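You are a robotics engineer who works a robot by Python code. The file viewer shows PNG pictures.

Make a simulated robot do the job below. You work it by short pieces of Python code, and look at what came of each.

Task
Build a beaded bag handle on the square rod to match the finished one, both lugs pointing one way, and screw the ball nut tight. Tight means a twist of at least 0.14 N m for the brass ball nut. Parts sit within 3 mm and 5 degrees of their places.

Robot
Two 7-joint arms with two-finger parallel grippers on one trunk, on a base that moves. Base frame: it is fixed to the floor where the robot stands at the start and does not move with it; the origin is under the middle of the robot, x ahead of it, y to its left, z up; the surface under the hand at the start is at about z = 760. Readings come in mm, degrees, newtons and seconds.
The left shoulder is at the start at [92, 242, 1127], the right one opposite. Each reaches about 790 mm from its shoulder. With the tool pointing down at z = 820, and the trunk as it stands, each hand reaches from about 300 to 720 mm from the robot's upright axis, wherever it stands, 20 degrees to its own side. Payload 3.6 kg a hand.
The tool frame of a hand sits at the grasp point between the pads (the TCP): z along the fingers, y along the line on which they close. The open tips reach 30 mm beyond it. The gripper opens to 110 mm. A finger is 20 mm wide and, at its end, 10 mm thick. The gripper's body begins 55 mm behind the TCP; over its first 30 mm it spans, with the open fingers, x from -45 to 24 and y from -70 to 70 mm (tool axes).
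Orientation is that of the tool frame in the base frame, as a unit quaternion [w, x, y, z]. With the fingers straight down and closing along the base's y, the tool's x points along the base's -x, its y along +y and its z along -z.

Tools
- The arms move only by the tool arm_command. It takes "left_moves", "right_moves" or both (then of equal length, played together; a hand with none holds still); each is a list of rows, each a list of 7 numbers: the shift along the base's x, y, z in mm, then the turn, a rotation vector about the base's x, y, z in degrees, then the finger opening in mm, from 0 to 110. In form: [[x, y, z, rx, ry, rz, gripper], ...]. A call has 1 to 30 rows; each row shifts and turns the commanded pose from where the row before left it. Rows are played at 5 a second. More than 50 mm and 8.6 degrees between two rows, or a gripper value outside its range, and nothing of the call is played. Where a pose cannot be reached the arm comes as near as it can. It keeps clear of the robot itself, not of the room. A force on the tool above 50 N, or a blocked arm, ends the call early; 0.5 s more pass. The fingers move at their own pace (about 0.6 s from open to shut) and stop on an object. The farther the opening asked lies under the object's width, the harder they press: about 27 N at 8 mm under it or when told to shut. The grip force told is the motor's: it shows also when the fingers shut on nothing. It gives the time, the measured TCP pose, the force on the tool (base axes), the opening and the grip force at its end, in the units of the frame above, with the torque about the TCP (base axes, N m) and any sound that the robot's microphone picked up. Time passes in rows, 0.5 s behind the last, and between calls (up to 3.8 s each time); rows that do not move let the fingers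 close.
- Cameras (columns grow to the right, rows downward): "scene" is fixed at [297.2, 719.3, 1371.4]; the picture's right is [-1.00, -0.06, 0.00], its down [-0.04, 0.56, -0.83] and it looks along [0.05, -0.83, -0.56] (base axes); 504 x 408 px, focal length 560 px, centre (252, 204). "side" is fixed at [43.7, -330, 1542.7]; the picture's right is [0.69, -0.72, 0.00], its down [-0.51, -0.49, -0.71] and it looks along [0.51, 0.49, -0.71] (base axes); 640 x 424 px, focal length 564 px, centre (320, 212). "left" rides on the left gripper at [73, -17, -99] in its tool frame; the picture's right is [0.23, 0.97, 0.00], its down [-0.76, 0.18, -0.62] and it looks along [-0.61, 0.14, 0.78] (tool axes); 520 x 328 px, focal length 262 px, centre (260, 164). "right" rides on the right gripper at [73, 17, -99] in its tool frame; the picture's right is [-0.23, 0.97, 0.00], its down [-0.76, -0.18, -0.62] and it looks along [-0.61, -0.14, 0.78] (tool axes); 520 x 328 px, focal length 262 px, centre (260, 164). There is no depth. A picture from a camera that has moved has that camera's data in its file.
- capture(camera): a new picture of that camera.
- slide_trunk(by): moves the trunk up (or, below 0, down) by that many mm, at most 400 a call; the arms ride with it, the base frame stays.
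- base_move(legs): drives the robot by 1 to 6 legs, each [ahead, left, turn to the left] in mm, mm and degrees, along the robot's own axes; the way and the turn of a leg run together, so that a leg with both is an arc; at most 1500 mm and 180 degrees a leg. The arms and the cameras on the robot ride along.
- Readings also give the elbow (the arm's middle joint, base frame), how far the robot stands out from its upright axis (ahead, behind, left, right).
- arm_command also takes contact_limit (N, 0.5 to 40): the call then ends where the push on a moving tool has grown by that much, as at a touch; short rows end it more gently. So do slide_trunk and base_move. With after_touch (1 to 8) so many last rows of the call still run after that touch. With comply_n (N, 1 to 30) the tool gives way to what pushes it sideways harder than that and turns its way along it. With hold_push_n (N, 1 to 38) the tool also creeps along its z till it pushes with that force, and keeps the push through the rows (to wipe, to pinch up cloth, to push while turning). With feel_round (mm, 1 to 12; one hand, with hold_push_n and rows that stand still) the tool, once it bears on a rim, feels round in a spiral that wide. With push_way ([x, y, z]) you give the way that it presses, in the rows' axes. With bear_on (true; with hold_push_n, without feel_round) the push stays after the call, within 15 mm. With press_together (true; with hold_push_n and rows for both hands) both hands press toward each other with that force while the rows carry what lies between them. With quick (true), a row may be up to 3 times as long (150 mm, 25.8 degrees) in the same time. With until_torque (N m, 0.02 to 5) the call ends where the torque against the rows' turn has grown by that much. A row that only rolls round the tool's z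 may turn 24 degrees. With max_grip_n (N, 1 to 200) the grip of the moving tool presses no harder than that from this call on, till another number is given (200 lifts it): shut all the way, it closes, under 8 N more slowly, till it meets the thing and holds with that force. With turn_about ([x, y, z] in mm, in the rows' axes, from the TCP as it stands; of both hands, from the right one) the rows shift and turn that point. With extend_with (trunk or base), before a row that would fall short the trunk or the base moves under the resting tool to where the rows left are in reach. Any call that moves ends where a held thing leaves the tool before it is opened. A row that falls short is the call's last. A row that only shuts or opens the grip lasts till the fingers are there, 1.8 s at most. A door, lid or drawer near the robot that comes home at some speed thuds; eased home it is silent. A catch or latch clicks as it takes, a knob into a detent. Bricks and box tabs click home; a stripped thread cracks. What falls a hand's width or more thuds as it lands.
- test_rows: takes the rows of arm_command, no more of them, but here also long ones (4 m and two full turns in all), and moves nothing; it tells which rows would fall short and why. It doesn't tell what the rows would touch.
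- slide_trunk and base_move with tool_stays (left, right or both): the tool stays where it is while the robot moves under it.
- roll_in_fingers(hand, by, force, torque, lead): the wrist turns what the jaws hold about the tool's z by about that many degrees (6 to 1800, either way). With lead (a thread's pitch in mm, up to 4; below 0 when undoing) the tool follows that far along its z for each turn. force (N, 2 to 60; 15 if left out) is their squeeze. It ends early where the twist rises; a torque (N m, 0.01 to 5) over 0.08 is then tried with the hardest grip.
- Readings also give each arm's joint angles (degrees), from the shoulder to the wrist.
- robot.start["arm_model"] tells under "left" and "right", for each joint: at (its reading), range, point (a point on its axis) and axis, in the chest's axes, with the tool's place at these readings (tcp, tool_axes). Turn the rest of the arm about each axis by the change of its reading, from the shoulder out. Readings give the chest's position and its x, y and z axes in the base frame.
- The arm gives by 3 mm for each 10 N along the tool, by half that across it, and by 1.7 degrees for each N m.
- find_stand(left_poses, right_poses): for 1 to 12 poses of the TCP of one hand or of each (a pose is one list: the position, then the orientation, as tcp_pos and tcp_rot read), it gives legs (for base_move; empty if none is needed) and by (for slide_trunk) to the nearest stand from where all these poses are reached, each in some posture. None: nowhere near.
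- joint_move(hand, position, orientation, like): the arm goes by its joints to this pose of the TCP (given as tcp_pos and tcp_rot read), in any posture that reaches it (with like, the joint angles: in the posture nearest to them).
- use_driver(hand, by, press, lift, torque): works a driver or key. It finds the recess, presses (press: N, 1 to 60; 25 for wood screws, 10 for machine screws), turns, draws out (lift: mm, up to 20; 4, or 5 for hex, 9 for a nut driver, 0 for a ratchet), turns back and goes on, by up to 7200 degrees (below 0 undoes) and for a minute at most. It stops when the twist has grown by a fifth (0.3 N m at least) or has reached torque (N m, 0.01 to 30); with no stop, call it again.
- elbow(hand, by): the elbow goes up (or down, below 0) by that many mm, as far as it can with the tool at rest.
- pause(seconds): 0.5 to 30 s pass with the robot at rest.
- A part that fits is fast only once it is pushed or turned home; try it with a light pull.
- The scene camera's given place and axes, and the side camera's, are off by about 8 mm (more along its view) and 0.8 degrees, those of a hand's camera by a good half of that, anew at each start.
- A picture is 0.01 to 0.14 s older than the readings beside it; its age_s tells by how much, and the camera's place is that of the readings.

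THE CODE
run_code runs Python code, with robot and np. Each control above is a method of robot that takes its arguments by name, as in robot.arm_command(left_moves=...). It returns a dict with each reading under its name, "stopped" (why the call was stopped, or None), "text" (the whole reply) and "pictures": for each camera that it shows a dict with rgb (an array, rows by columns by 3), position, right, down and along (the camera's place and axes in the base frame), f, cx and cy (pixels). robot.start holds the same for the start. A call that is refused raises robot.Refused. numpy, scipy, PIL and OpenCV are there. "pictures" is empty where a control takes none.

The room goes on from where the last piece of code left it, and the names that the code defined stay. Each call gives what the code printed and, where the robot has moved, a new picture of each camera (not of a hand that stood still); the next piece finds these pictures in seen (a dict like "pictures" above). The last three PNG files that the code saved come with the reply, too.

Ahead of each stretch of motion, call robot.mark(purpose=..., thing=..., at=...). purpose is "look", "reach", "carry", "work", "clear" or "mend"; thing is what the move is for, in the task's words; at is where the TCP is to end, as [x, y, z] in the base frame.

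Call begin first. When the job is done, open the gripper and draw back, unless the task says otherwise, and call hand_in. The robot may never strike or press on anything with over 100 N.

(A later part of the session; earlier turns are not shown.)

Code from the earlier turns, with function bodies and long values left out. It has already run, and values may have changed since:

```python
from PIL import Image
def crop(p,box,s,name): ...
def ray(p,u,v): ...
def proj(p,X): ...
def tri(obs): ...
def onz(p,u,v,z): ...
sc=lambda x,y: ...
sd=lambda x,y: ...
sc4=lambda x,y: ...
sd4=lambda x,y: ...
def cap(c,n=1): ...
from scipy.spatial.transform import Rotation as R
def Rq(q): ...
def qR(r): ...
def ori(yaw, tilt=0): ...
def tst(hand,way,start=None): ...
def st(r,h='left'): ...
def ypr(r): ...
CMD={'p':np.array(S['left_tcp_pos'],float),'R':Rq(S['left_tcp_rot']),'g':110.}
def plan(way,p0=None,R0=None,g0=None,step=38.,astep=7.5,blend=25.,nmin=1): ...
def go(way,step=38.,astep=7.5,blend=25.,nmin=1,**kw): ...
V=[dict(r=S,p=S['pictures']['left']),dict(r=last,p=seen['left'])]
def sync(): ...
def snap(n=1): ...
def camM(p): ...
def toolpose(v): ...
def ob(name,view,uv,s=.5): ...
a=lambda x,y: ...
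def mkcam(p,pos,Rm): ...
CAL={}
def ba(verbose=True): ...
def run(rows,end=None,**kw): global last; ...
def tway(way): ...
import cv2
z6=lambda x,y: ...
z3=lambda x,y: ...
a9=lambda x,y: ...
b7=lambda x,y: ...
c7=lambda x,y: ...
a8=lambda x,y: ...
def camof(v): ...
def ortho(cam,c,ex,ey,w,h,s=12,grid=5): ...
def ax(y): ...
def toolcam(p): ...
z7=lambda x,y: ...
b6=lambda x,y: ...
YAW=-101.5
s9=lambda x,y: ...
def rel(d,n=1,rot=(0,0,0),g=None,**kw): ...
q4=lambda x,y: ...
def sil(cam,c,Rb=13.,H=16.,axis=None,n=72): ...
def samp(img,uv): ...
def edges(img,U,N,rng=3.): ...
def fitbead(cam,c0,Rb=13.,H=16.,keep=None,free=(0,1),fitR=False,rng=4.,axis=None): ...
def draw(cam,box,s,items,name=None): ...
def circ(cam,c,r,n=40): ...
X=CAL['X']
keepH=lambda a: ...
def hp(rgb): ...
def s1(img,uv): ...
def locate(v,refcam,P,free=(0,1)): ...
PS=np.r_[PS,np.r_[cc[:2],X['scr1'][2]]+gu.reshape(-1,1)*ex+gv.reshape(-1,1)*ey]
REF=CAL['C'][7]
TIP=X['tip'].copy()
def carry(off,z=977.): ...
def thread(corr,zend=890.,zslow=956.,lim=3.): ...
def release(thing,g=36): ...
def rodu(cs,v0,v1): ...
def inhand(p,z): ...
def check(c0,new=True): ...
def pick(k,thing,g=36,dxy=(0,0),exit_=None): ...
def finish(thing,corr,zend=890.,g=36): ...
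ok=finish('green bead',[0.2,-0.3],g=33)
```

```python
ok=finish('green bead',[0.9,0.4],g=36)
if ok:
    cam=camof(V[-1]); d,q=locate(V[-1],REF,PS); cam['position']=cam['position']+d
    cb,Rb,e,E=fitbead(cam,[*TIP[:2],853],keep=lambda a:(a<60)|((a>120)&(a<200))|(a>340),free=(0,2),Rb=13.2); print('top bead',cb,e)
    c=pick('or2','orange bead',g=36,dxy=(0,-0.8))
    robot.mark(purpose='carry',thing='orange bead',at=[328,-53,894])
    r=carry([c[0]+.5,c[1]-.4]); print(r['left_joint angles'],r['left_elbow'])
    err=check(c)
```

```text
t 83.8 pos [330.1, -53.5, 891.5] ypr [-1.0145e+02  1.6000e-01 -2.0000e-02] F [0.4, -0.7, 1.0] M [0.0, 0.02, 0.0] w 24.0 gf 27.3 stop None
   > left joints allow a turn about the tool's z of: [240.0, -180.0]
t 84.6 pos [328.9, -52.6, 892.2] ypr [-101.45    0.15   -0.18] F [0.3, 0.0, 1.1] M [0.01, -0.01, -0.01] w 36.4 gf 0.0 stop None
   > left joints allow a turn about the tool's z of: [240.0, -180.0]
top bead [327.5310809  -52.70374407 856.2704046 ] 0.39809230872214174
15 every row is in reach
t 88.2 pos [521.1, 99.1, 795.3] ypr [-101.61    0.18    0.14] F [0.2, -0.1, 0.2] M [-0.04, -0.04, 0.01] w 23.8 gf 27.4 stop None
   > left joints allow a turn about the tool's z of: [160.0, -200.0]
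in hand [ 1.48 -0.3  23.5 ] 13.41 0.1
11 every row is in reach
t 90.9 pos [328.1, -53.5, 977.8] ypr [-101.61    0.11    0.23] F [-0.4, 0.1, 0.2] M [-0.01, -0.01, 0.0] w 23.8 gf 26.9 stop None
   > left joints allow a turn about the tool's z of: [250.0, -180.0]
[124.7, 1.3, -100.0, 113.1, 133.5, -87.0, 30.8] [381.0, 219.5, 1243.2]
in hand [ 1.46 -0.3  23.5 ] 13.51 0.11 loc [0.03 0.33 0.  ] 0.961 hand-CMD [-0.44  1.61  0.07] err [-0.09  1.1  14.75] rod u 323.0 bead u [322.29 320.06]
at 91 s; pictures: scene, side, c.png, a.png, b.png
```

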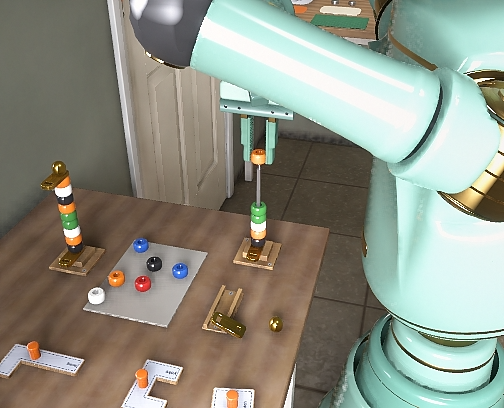

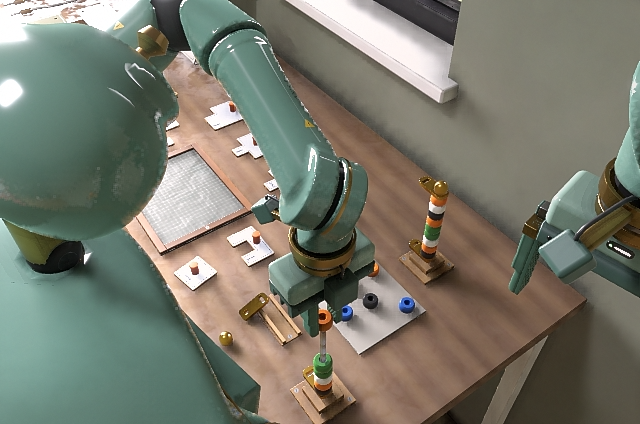

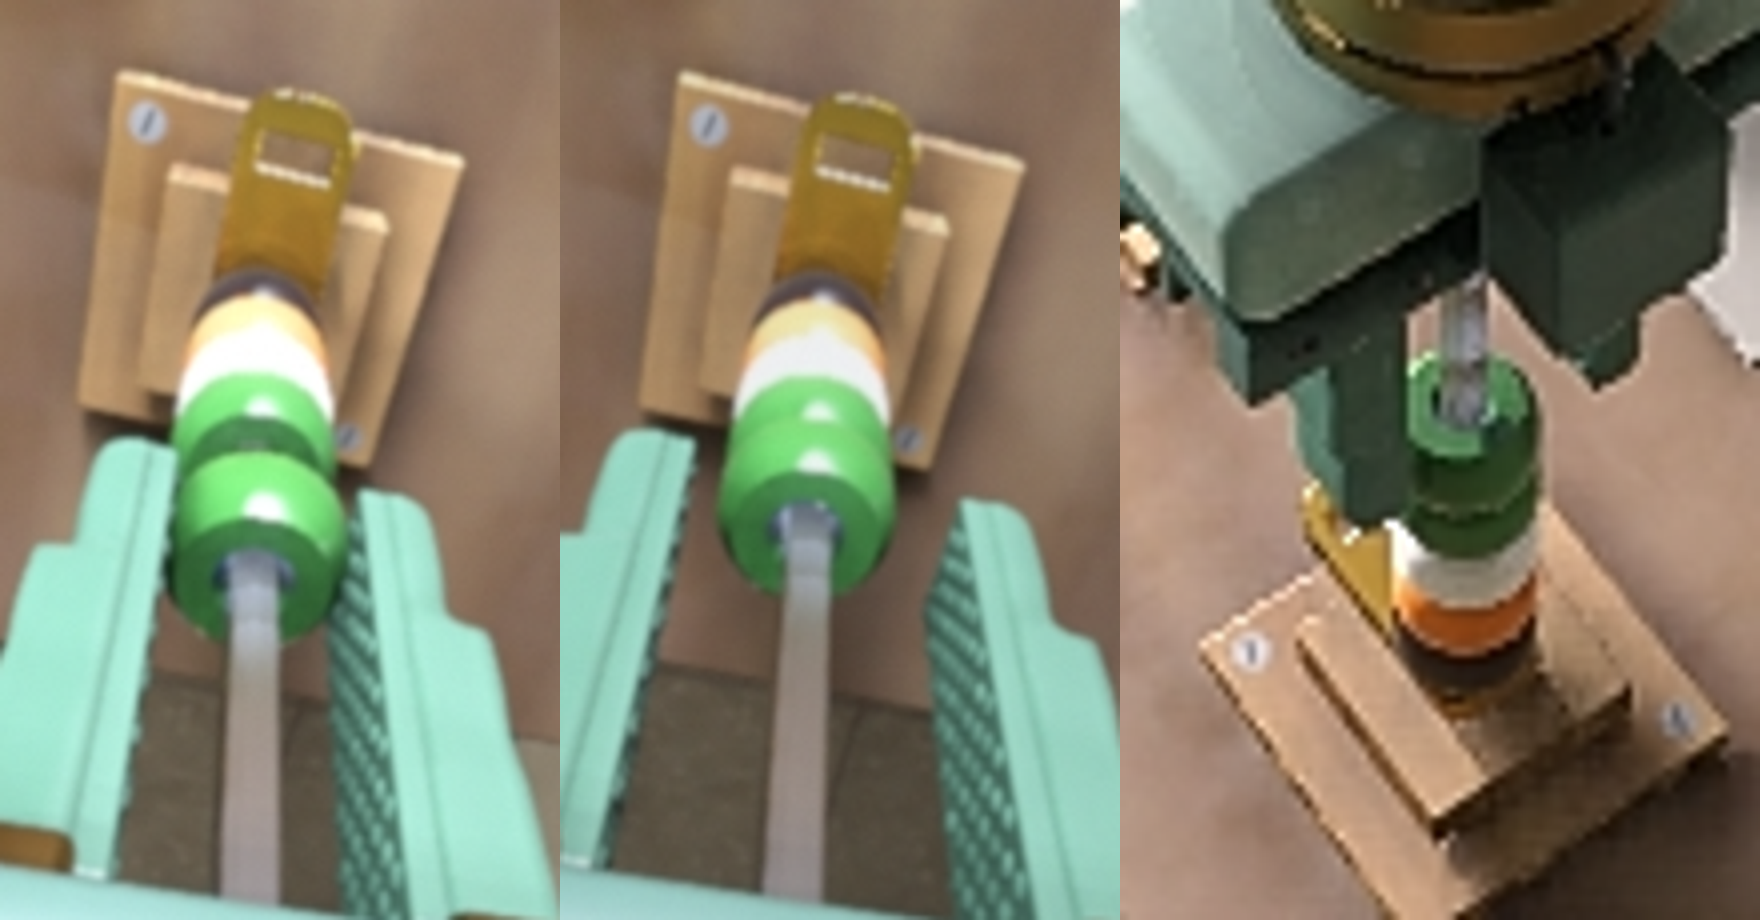

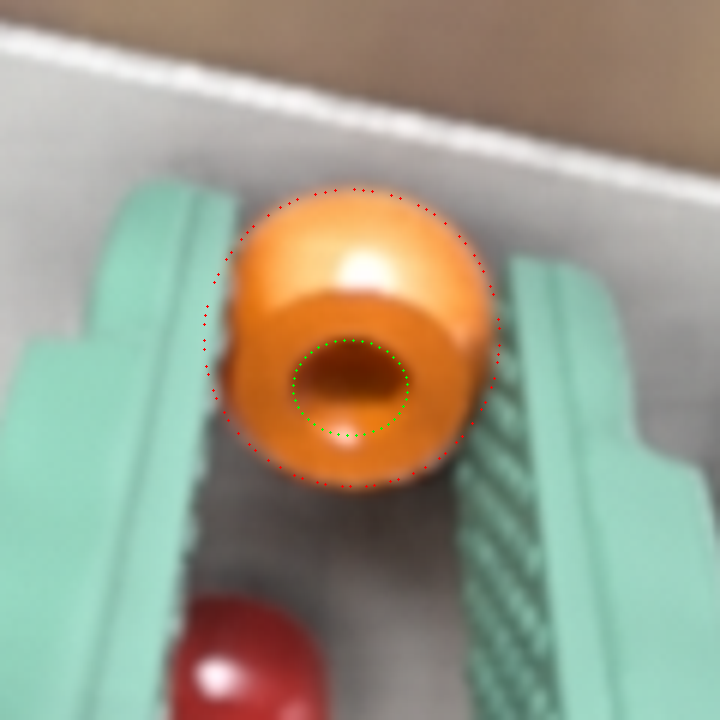

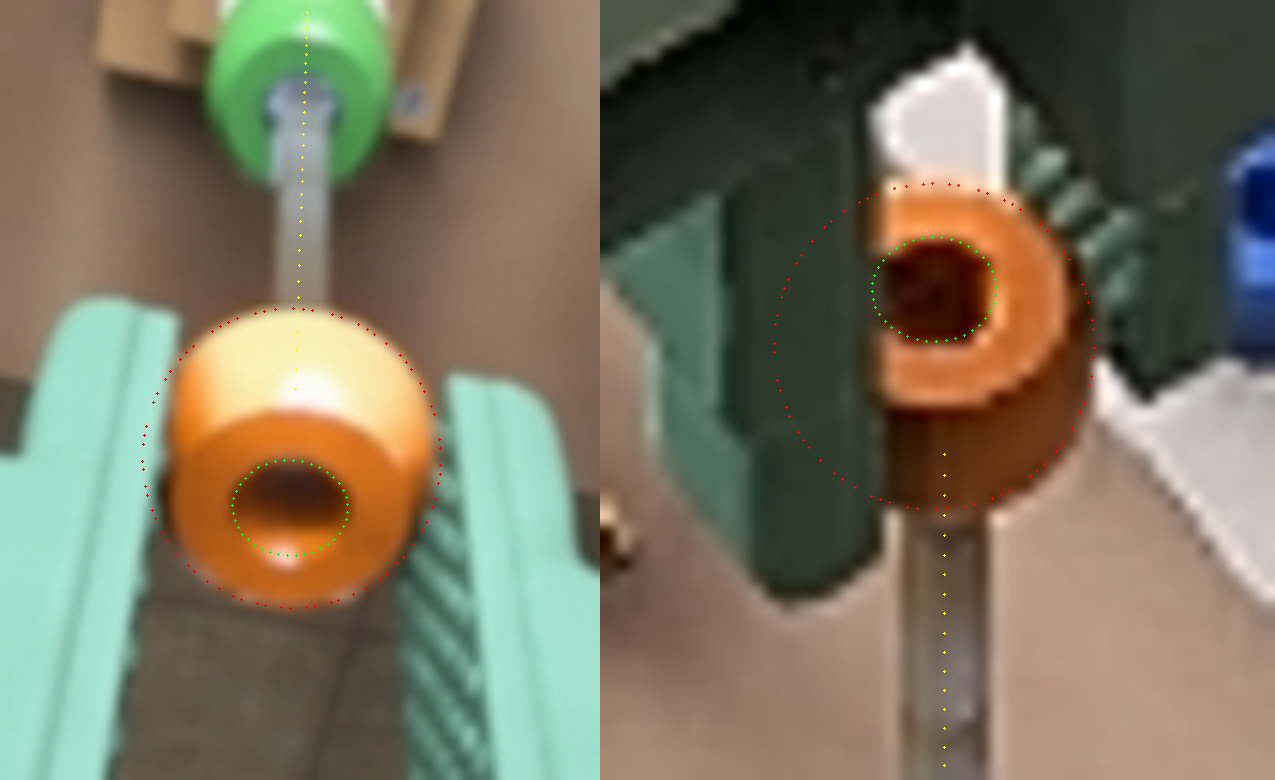

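```python
ok=finish('orange bead',[0.2,-1.0],zend=894.,g=35)
if ok:
    c=pick('blk2','black bead',g=35,dxy=(0.5,-0.5))
    robot.mark(purpose='carry',thing='black bead',at=[328,-53,910])
    r=carry([c[0]+1.,c[1]-.4]); print(r['left_joint angles'],r['left_elbow'])
    err=check(c)
```

```text
t 95.9 pos [329.7, -57.4, 895.8] ypr [-1.0161e+02  9.0000e-02  7.0000e-02] F [-0.5, 0.0, 2.3] M [-0.03, 0.02, 0.0] w 23.8 gf 26.8 stop stopped in row 21 (left hand): the force on the tool changed by as much as was asked; the commanded pose now lies on the row's line, as far along as the tool got
   > left joints allow a turn about the tool's z of: [240.0, -180.0]
   > stopped in row 21 (left hand): the force on the tool changed by as much as was asked; the commanded pose now lies on the row's line, as far along as the tool got
at 96 s; pictures: scene, left, side, c.png
```

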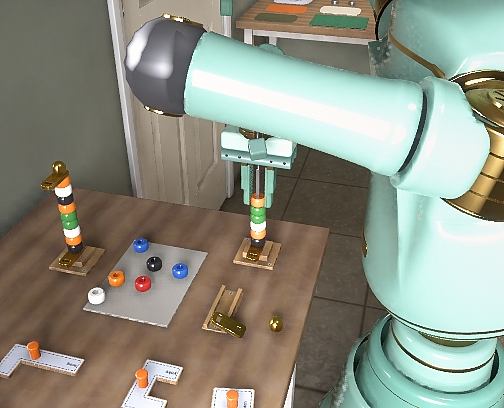

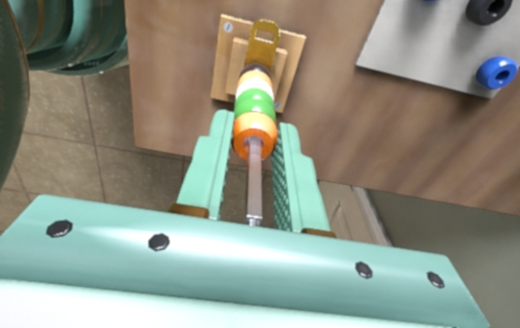

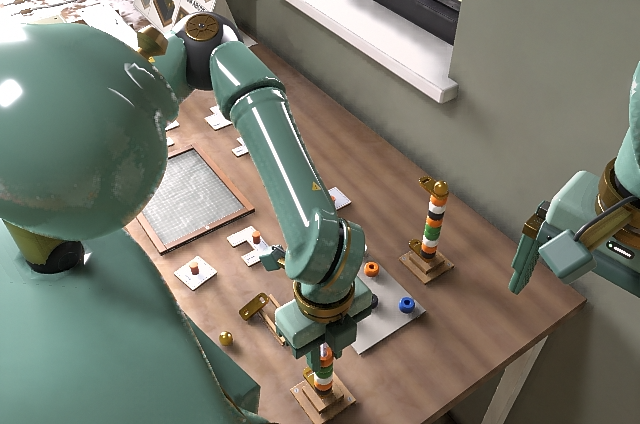

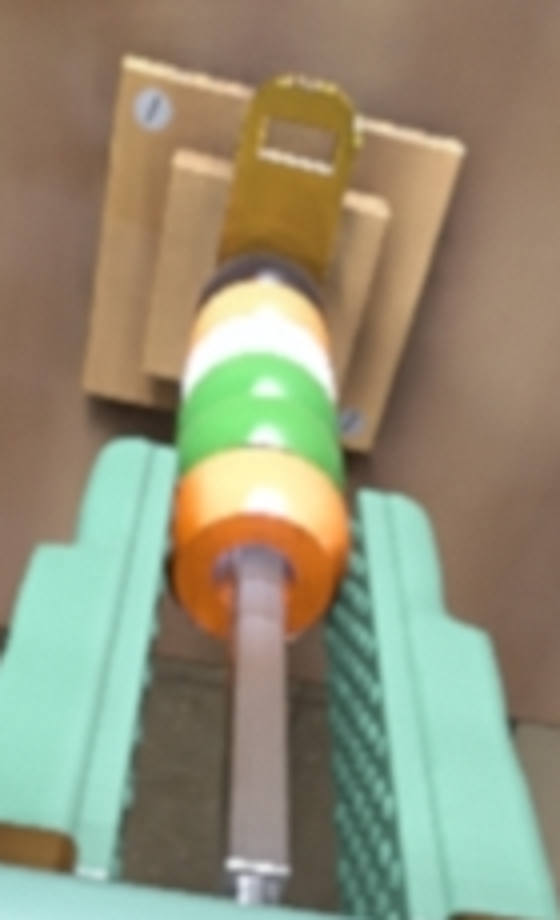

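```python
Pc=cap('scene',4); cs=dict(CAL['C']['scene']); cs['rgb']=Pc['rgb']
MOD=np.array([636.8,-13.2])
mb=tri([(CAL['C']['scene'],35+190/8,150+143/8),(CAL['C']['side'],395+368/8,170+140/8)])[0]; print(mb); MOD=mb[:2]
def strip(cs,xy,z0=765,z1=960,s=5,w=50,rad=10.3):
    v=cs['position'][:2]-xy; v/=np.linalg.norm(v); e=np.array([-v[1],v[0],0])
    im=ortho(cs,np.r_[xy+v*rad,(z0+z1)/2],e,[0,0,1],w,z1-z0,s,grid=0)
    for z in range(z0+5,z1,10):
        y=int((z1-z)*s); cv2.line(im,(0,y),(25,y),(255,255,0),1); cv2.putText(im,str(z),(26,y+4),0,.35,(255,255,0),1)
    return im
sd_=dict(CAL['C']['side']); sd_['rgb']=cap('side',4)['rgb']
Image.fromarray(np.hstack([strip(cs,TIP[:2]),strip(cs,MOD),strip(sd_,TIP[:2]),strip(sd_,MOD)])).save('a.png')
```

```text
[636.18813852 -14.86291234 941.88151796]
at 96 s; pictures: a.png
```

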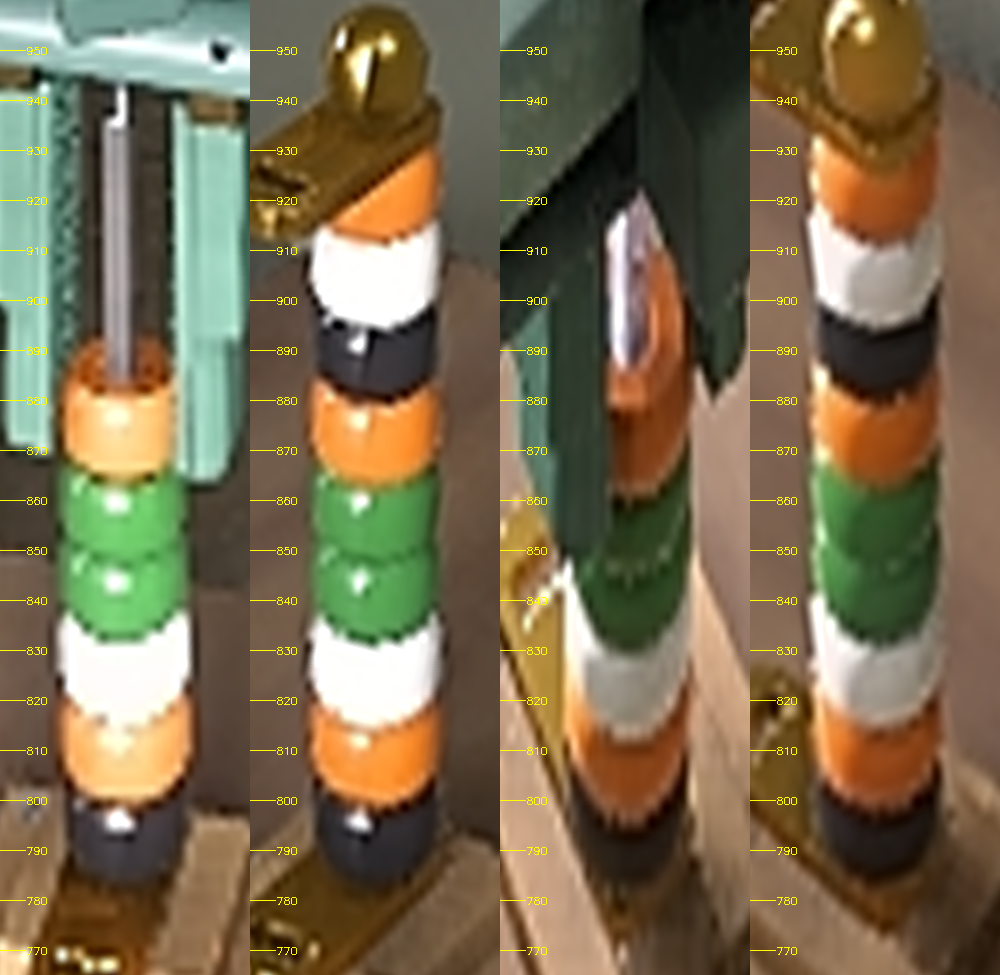

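```python
CMD.update(p=np.array([328.8,-55.8,894.6]),R=ori(YAW))
r=release('orange bead',35)
c=pick('blk2','black bead',g=35,dxy=(0.5,-0.5))
robot.mark(purpose='carry',thing='black bead',at=[328,-53,912])
r=carry([c[0]+1.,c[1]-.4]); print(r['left_joint angles'],r['left_elbow'])
err=check(c)
```

```text
t 96.7 pos [330.2, -57.5, 895.3] ypr [-101.61    0.18    0.14] F [0.2, 0.6, 0.0] M [0.0, -0.01, 0.0] w 35.2 gf 0.1 stop None
   > left joints allow a turn about the tool's z of: [240.0, -180.0]
14 every row is in reach
t 100.0 pos [499.9, -0.0, 797.2] ypr [-1.0161e+02  1.6000e-01 -2.0000e-02] F [-0.3, 0.4, 0.6] M [0.01, -0.01, 0.0] w 23.9 gf 26.8 stop None
   > left joints allow a turn about the tool's z of: [170.0, -200.0]
in hand [ 1.5 -0.3 23.5] 12.95 0.08
10 every row is in reach
t 102.4 pos [327.9, -55.7, 979.2] ypr [-1.0161e+02  1.6000e-01 -2.0000e-02] F [0.4, -0.4, 0.2] M [-0.03, -0.02, -0.03] w 23.9 gf 27.4 stop None
   > left joints allow a turn about the tool's z of: [250.0, -180.0]
[126.6, 0.8, -101.0, 112.9, 134.5, -85.0, 29.4] [379.3, 219.0, 1250.5]
in hand [ 1.87 -0.3  23.5 ] 13.08 0.25 loc [-0.46  1.84  0.  ] 0.96 hand-CMD [-1.02  1.44  0.53] err [-0.72  0.8  15.22] rod u 322.98 bead u [322.11 320.3 ]
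at 102 s; pictures: scene, left, side, a.png, b.png
```

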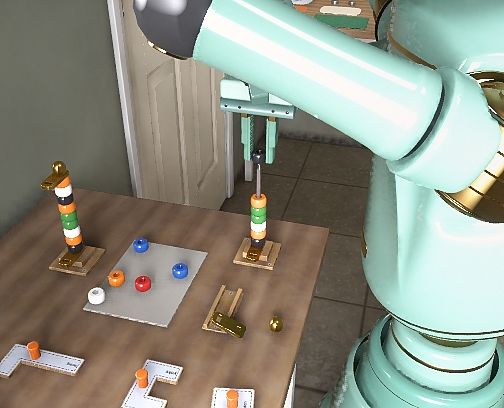

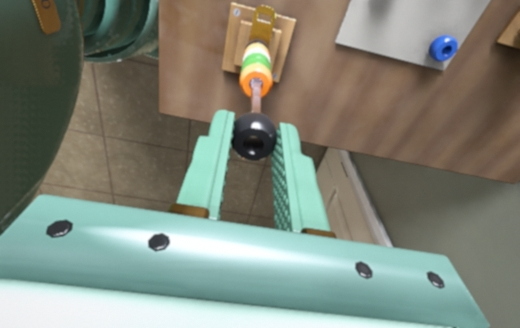

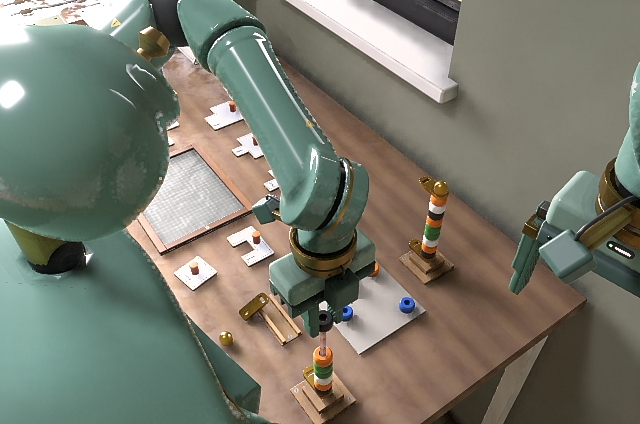

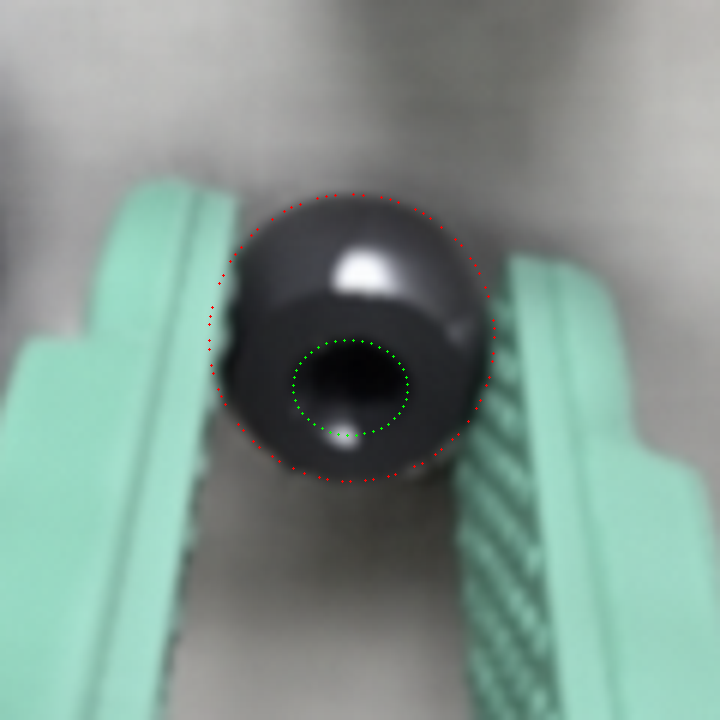

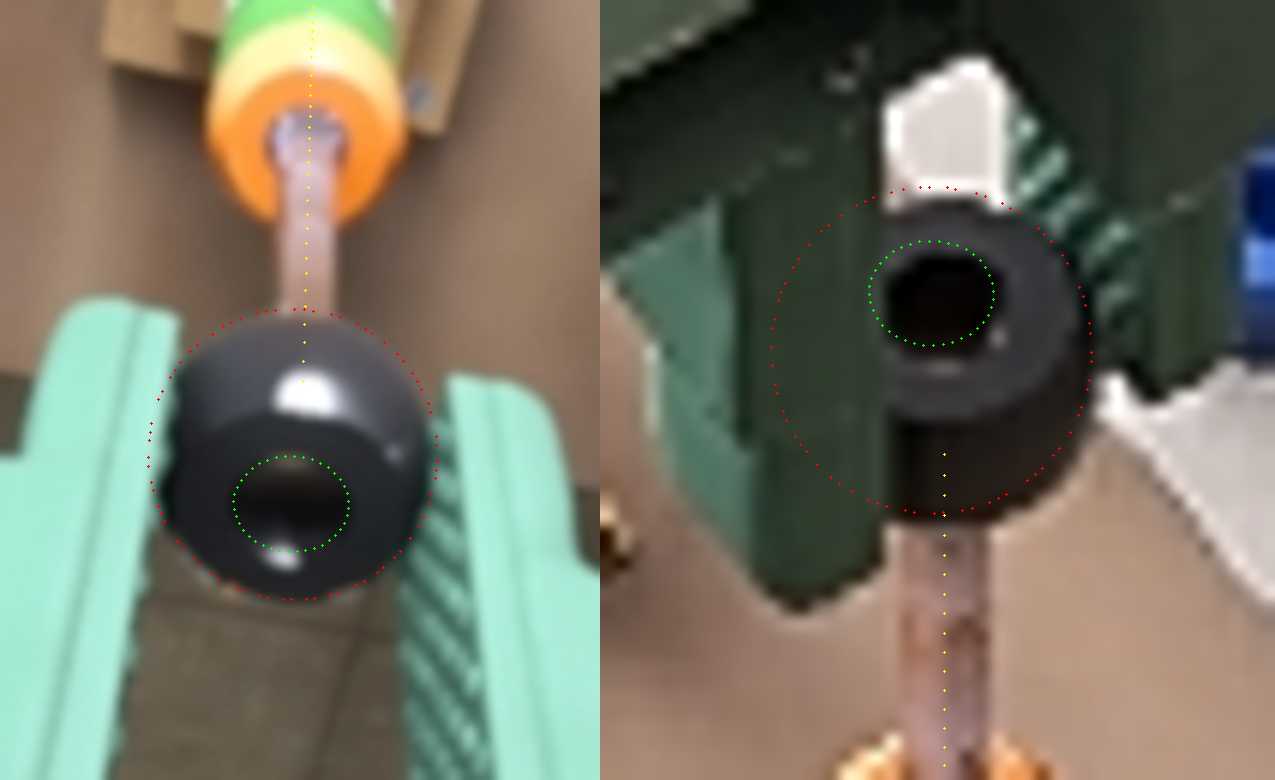

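```python
ok=finish('black bead',[0.7,0.1],zend=912.5,g=36)
if ok:
    CMD['p']=CMD['p']+[0,0,1.6]
    c=pick('wh2','white bead',g=36,dxy=(0.8,-0.3))
    robot.mark(purpose='carry',thing='white bead',at=[328,-53,928])
    r=carry([c[0]+.8,c[1]-.6]); print(r['left_joint angles'],r['left_elbow'])
    err=check(c)
```

```text
t 106.4 pos [329.7, -54.7, 913.1] ypr [-1.0145e+02  1.6000e-01 -2.0000e-02] F [0.4, -0.8, 0.4] M [0.01, -0.01, 0.01] w 23.9 gf 27.2 stop None
   > left joints allow a turn about the tool's z of: [250.0, -190.0]
t 107.2 pos [330.6, -54.5, 914.0] ypr [-1.0161e+02  1.6000e-01 -2.0000e-02] F [-0.7, 0.6, -1.0] M [0.05, -0.01, -0.03] w 36.0 gf 0.2 stop None
   > left joints allow a turn about the tool's z of: [250.0, -190.0]
16 every row is in reach
t 110.9 pos [574.2, 84.6, 794.3] ypr [-1.0145e+02  7.0000e-02 -9.0000e-02] F [0.0, 0.1, -0.7] M [-0.01, 0.0, -0.02] w 24.2 gf 27.2 stop None
   > left joints allow a turn about the tool's z of: [150.0, -210.0]
in hand [ 0.48 -0.3  23.5 ] 13.59 0.19
12 every row is in reach
t 113.7 pos [328.3, -54.0, 976.7] ypr [-101.44    0.34    0.13] F [0.5, -0.4, 0.1] M [0.01, 0.01, 0.01] w 24.2 gf 26.8 stop None
   > left joints allow a turn about the tool's z of: [250.0, -180.0]
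[126.4, 0.6, -102.7, 112.8, 133.3, -83.2, 28.4] [378.0, 219.4, 1255.8]
in hand [ 0.48 -0.3  23.5 ] 13.68 0.1 loc [0.1  1.46 0.  ] 0.959 hand-CMD [-0.5   1.59 -0.3 ] err [-1.000e-02  7.700e-01  1.438e+01] rod u 323.03 bead u [322.53 320.35]
at 114 s; pictures: scene, side, c.png, a.png, b.png
```

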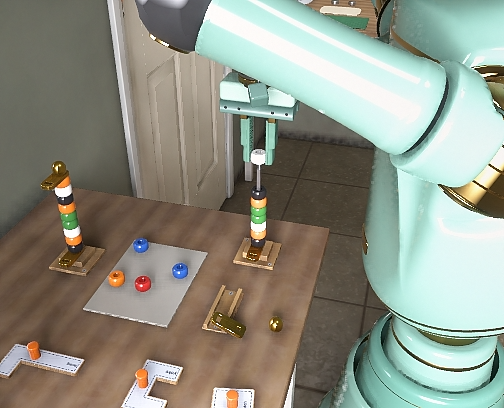

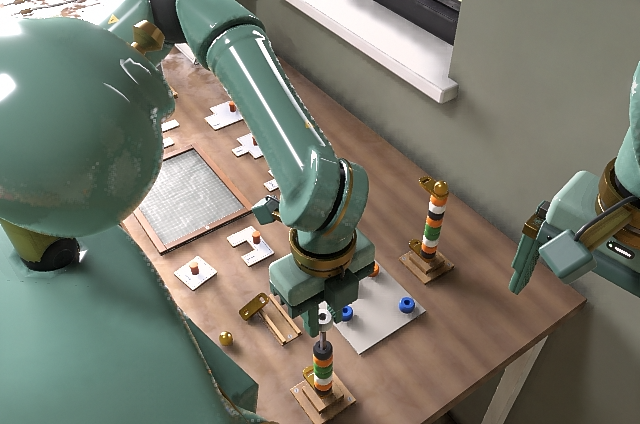

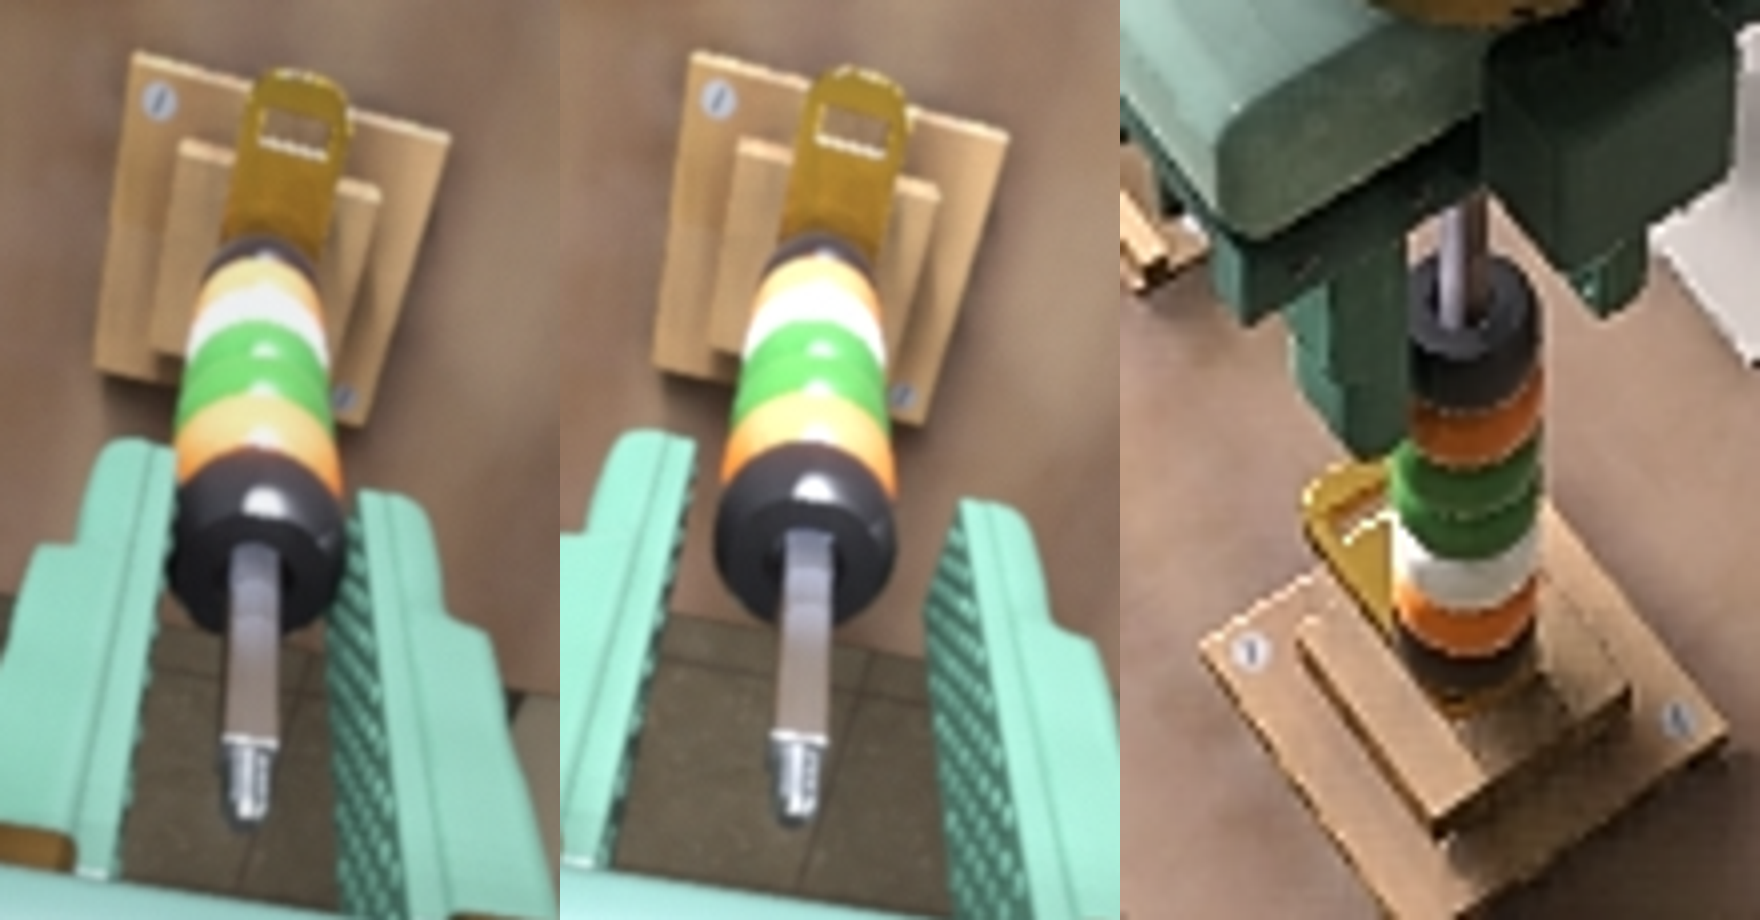

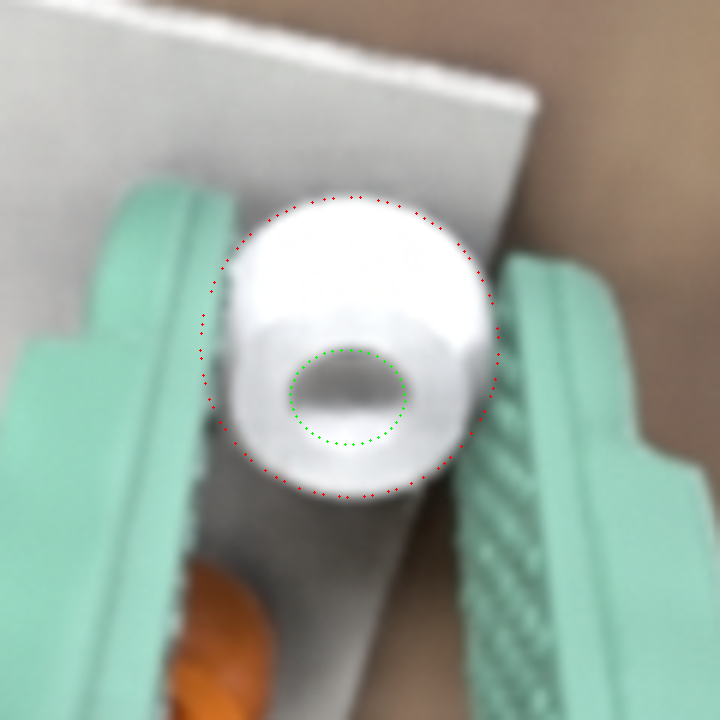

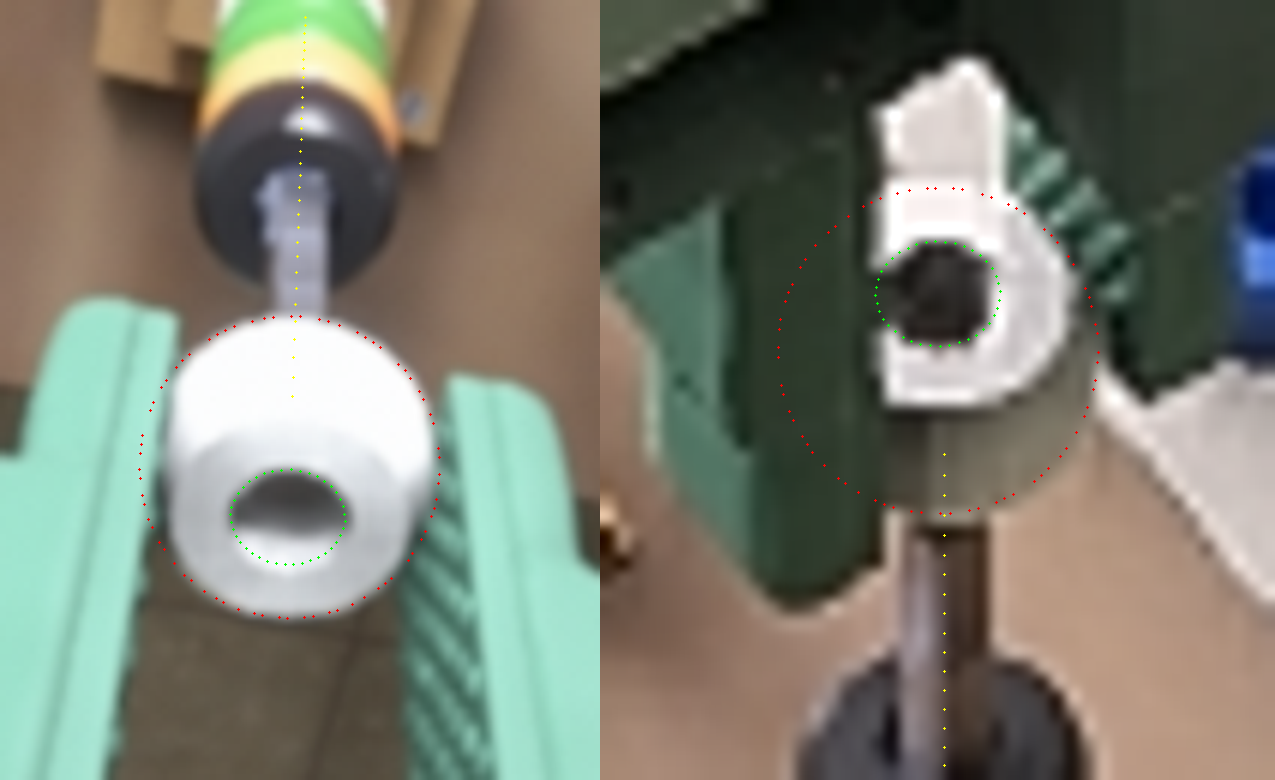

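```python
ok=finish('white bead',[0.0,-0.7],zend=928.6,g=35)
if ok:
    c=pick('or3','orange bead',g=35,dxy=(0.8,-0.5))
    robot.mark(purpose='carry',thing='orange bead',at=[328,-53,944])
    r=carry([c[0]+1.2,c[1]-.3]); print(r['left_joint angles'],r['left_elbow'],r['chest position'])
    err=check(c)
```

```text
t 117.2 pos [328.6, -55.5, 929.1] ypr [-1.0145e+02  2.5000e-01  6.0000e-02] F [0.2, 0.0, 0.6] M [0.02, 0.01, 0.0] w 24.2 gf 26.6 stop None
   > left joints allow a turn about the tool's z of: [250.0, -190.0]
t 118.0 pos [329.1, -55.0, 929.6] ypr [-1.0145e+02  2.5000e-01  6.0000e-02] F [-0.1, 0.3, -0.4] M [-0.01, 0.02, 0.02] w 35.2 gf 0.0 stop None
   > left joints allow a turn about the tool's z of: [250.0, -190.0]
15 every row is in reach
t 121.5 pos [552.6, 42.0, 795.0] ypr [-1.0145e+02  2.5000e-01  6.0000e-02] F [1.0, 0.4, 1.6] M [-0.03, -0.01, 0.03] w 23.6 gf 26.9 stop None
   > left joints allow a turn about the tool's z of: [160.0, -210.0]
in hand [ 0.45 -0.3  23.5 ] 13.59 0.2
11 every row is in reach
t 124.1 pos [330.0, -54.1, 976.8] ypr [-1.0152e+02  3.2000e-01 -3.0000e-02] F [-0.3, 0.1, -0.1] M [0.0, 0.0, -0.03] w 23.6 gf 27.1 stop None
   > left joints allow a turn about the tool's z of: [250.0, -180.0]
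[126.9, 0.3, -102.8, 112.7, 133.8, -82.9, 28.1] [377.8, 213.4, 1259.8] [71.8, 0.6, 1134.5]
in hand [ 0.36 -0.3  23.5 ] 13.6 0.21 loc [-2.02  0.37  0.  ] 0.965 hand-CMD [-0.55  0.72 -0.27] err [-0.48 -0.48 14.42] rod u 322.45 bead u [323.02 321.17]
at 124 s; pictures: scene, side, c.png, a.png, b.png
```

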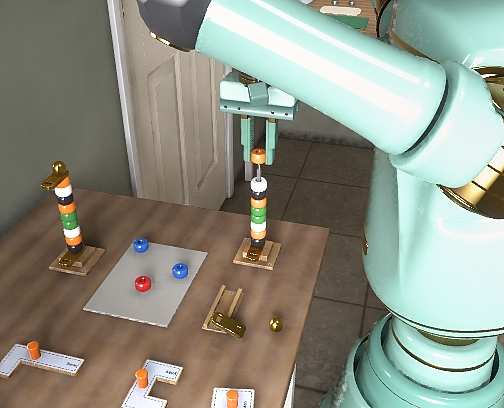

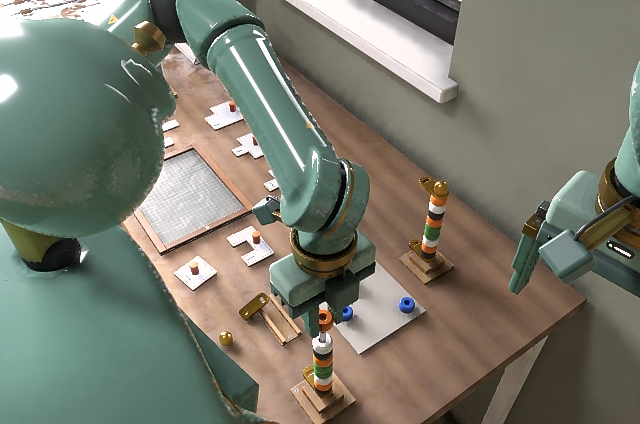

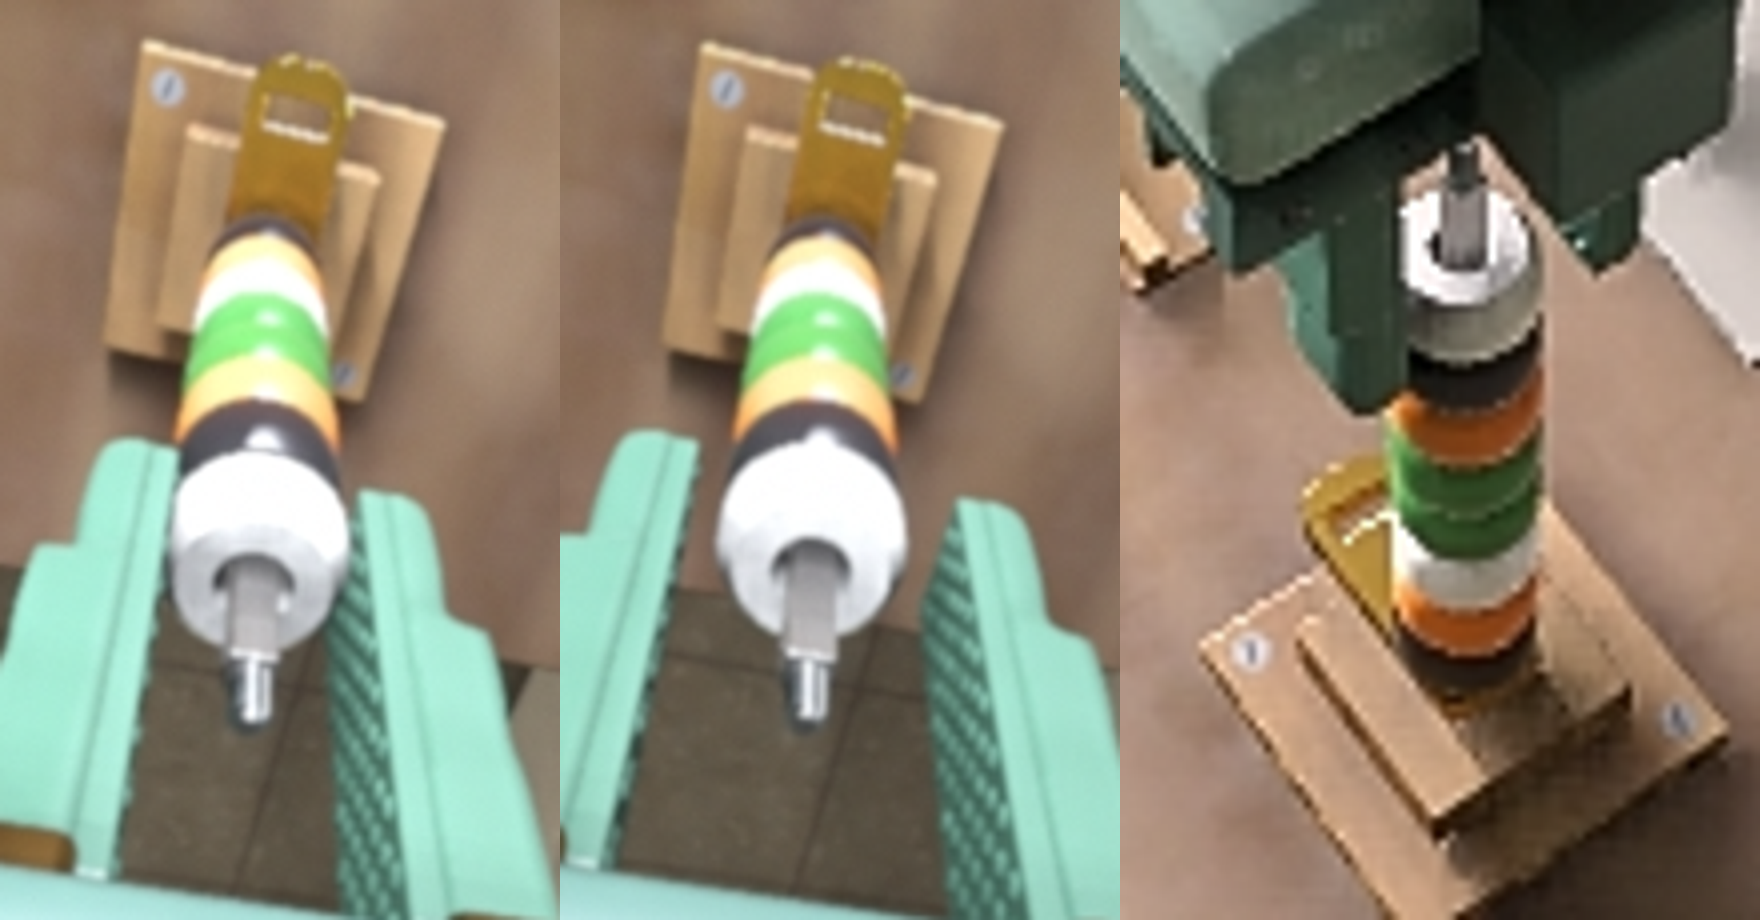

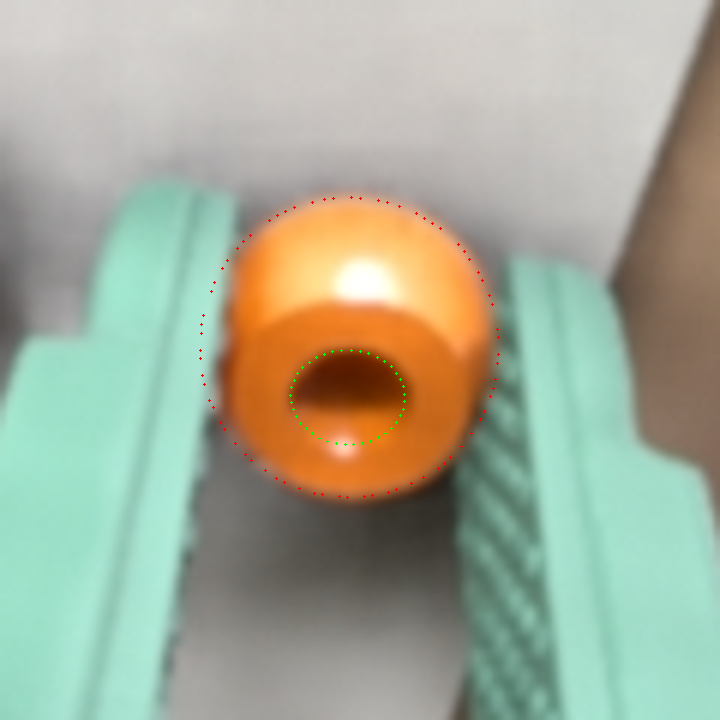

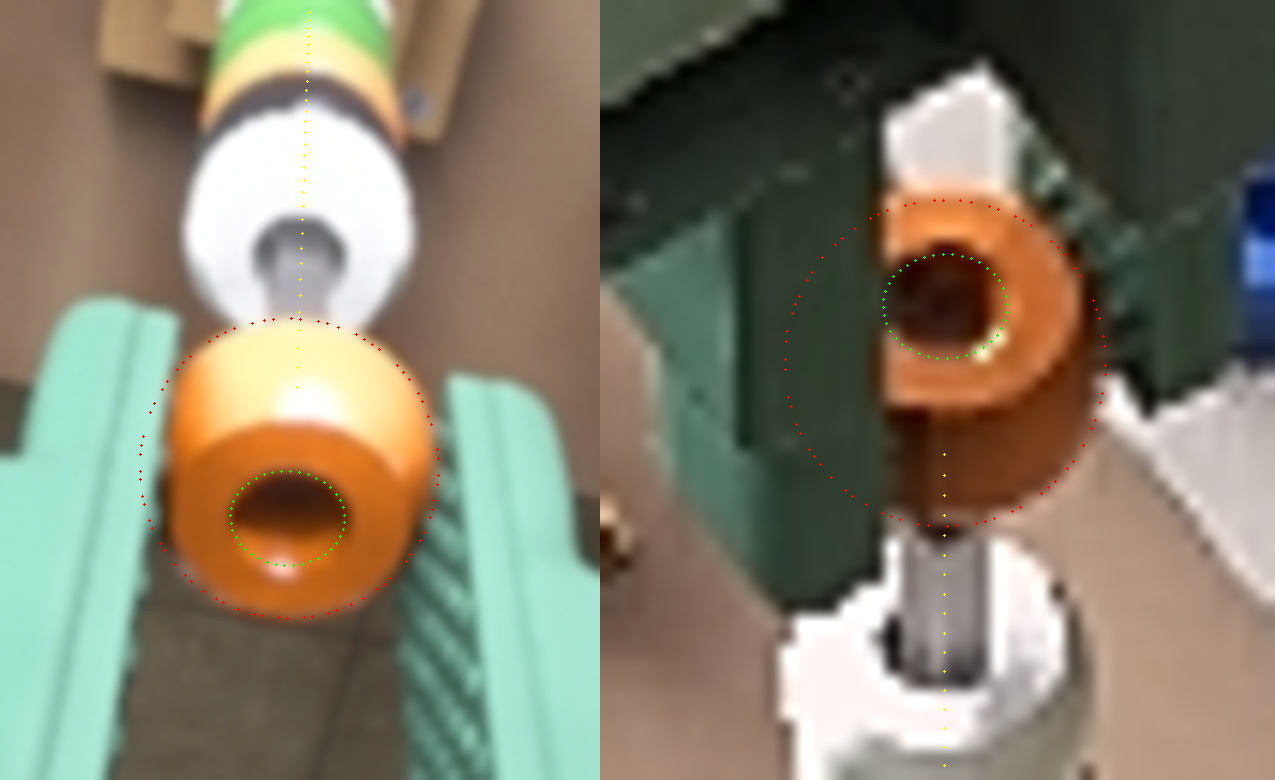

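```python
ok=finish('orange bead',[0.3,0.1],zend=944.4,g=36)
dv=X['lugB_slot']-X['lugB_sq']; yb=np.degrees(np.arctan2(dv[1],dv[0])); pb=np.degrees(np.arcsin(dv[2]/np.linalg.norm(dv))); print(yb,pb,np.linalg.norm(dv))
RB=R.from_euler('ZY',[yb,-pb],degrees=True); e1,e2,e3=RB.as_matrix().T
cams=[CAL['C'][2],CAL['C'][3],CAL['C'][4],CAL['C'][12]]
ims=[ortho(cm,X['lugB_sq']+15*e1,e1,e2,70,34,11) for cm in cams]
Image.fromarray(np.vstack([np.hstack(ims[:2]),np.hstack(ims[2:])])).save('a.png')
ex_,ey_=ax(yb)
ims=[ortho(cm,np.r_[X['lugB_sq'][:2],762]+10*ex_,ex_,ey_,70,70,8) for cm in (CAL['C'][3],CAL['C'][12],CAL['C']['scene'])]
Image.fromarray(np.hstack(ims)).save('b.png')
```

```text
t 126.7 pos [330.1, -54.3, 944.2] ypr [-101.61    0.23   -0.11] F [0.2, -1.4, -0.2] M [0.0, 0.02, 0.0] w 23.6 gf 26.2 stop None
   > left joints allow a turn about the tool's z of: [250.0, -190.0]
t 127.5 pos [330.0, -54.7, 944.2] ypr [-101.61    0.23   -0.11] F [-1.2, -0.4, -0.3] M [-0.02, -0.02, -0.01] w 35.8 gf 0.1 stop None
   > left joints allow a turn about the tool's z of: [250.0, -190.0]
-12.02861072681363 22.88466677476736 32.234984698625595
at 128 s; pictures: scene, left, side, c.png, a.png, b.png
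```

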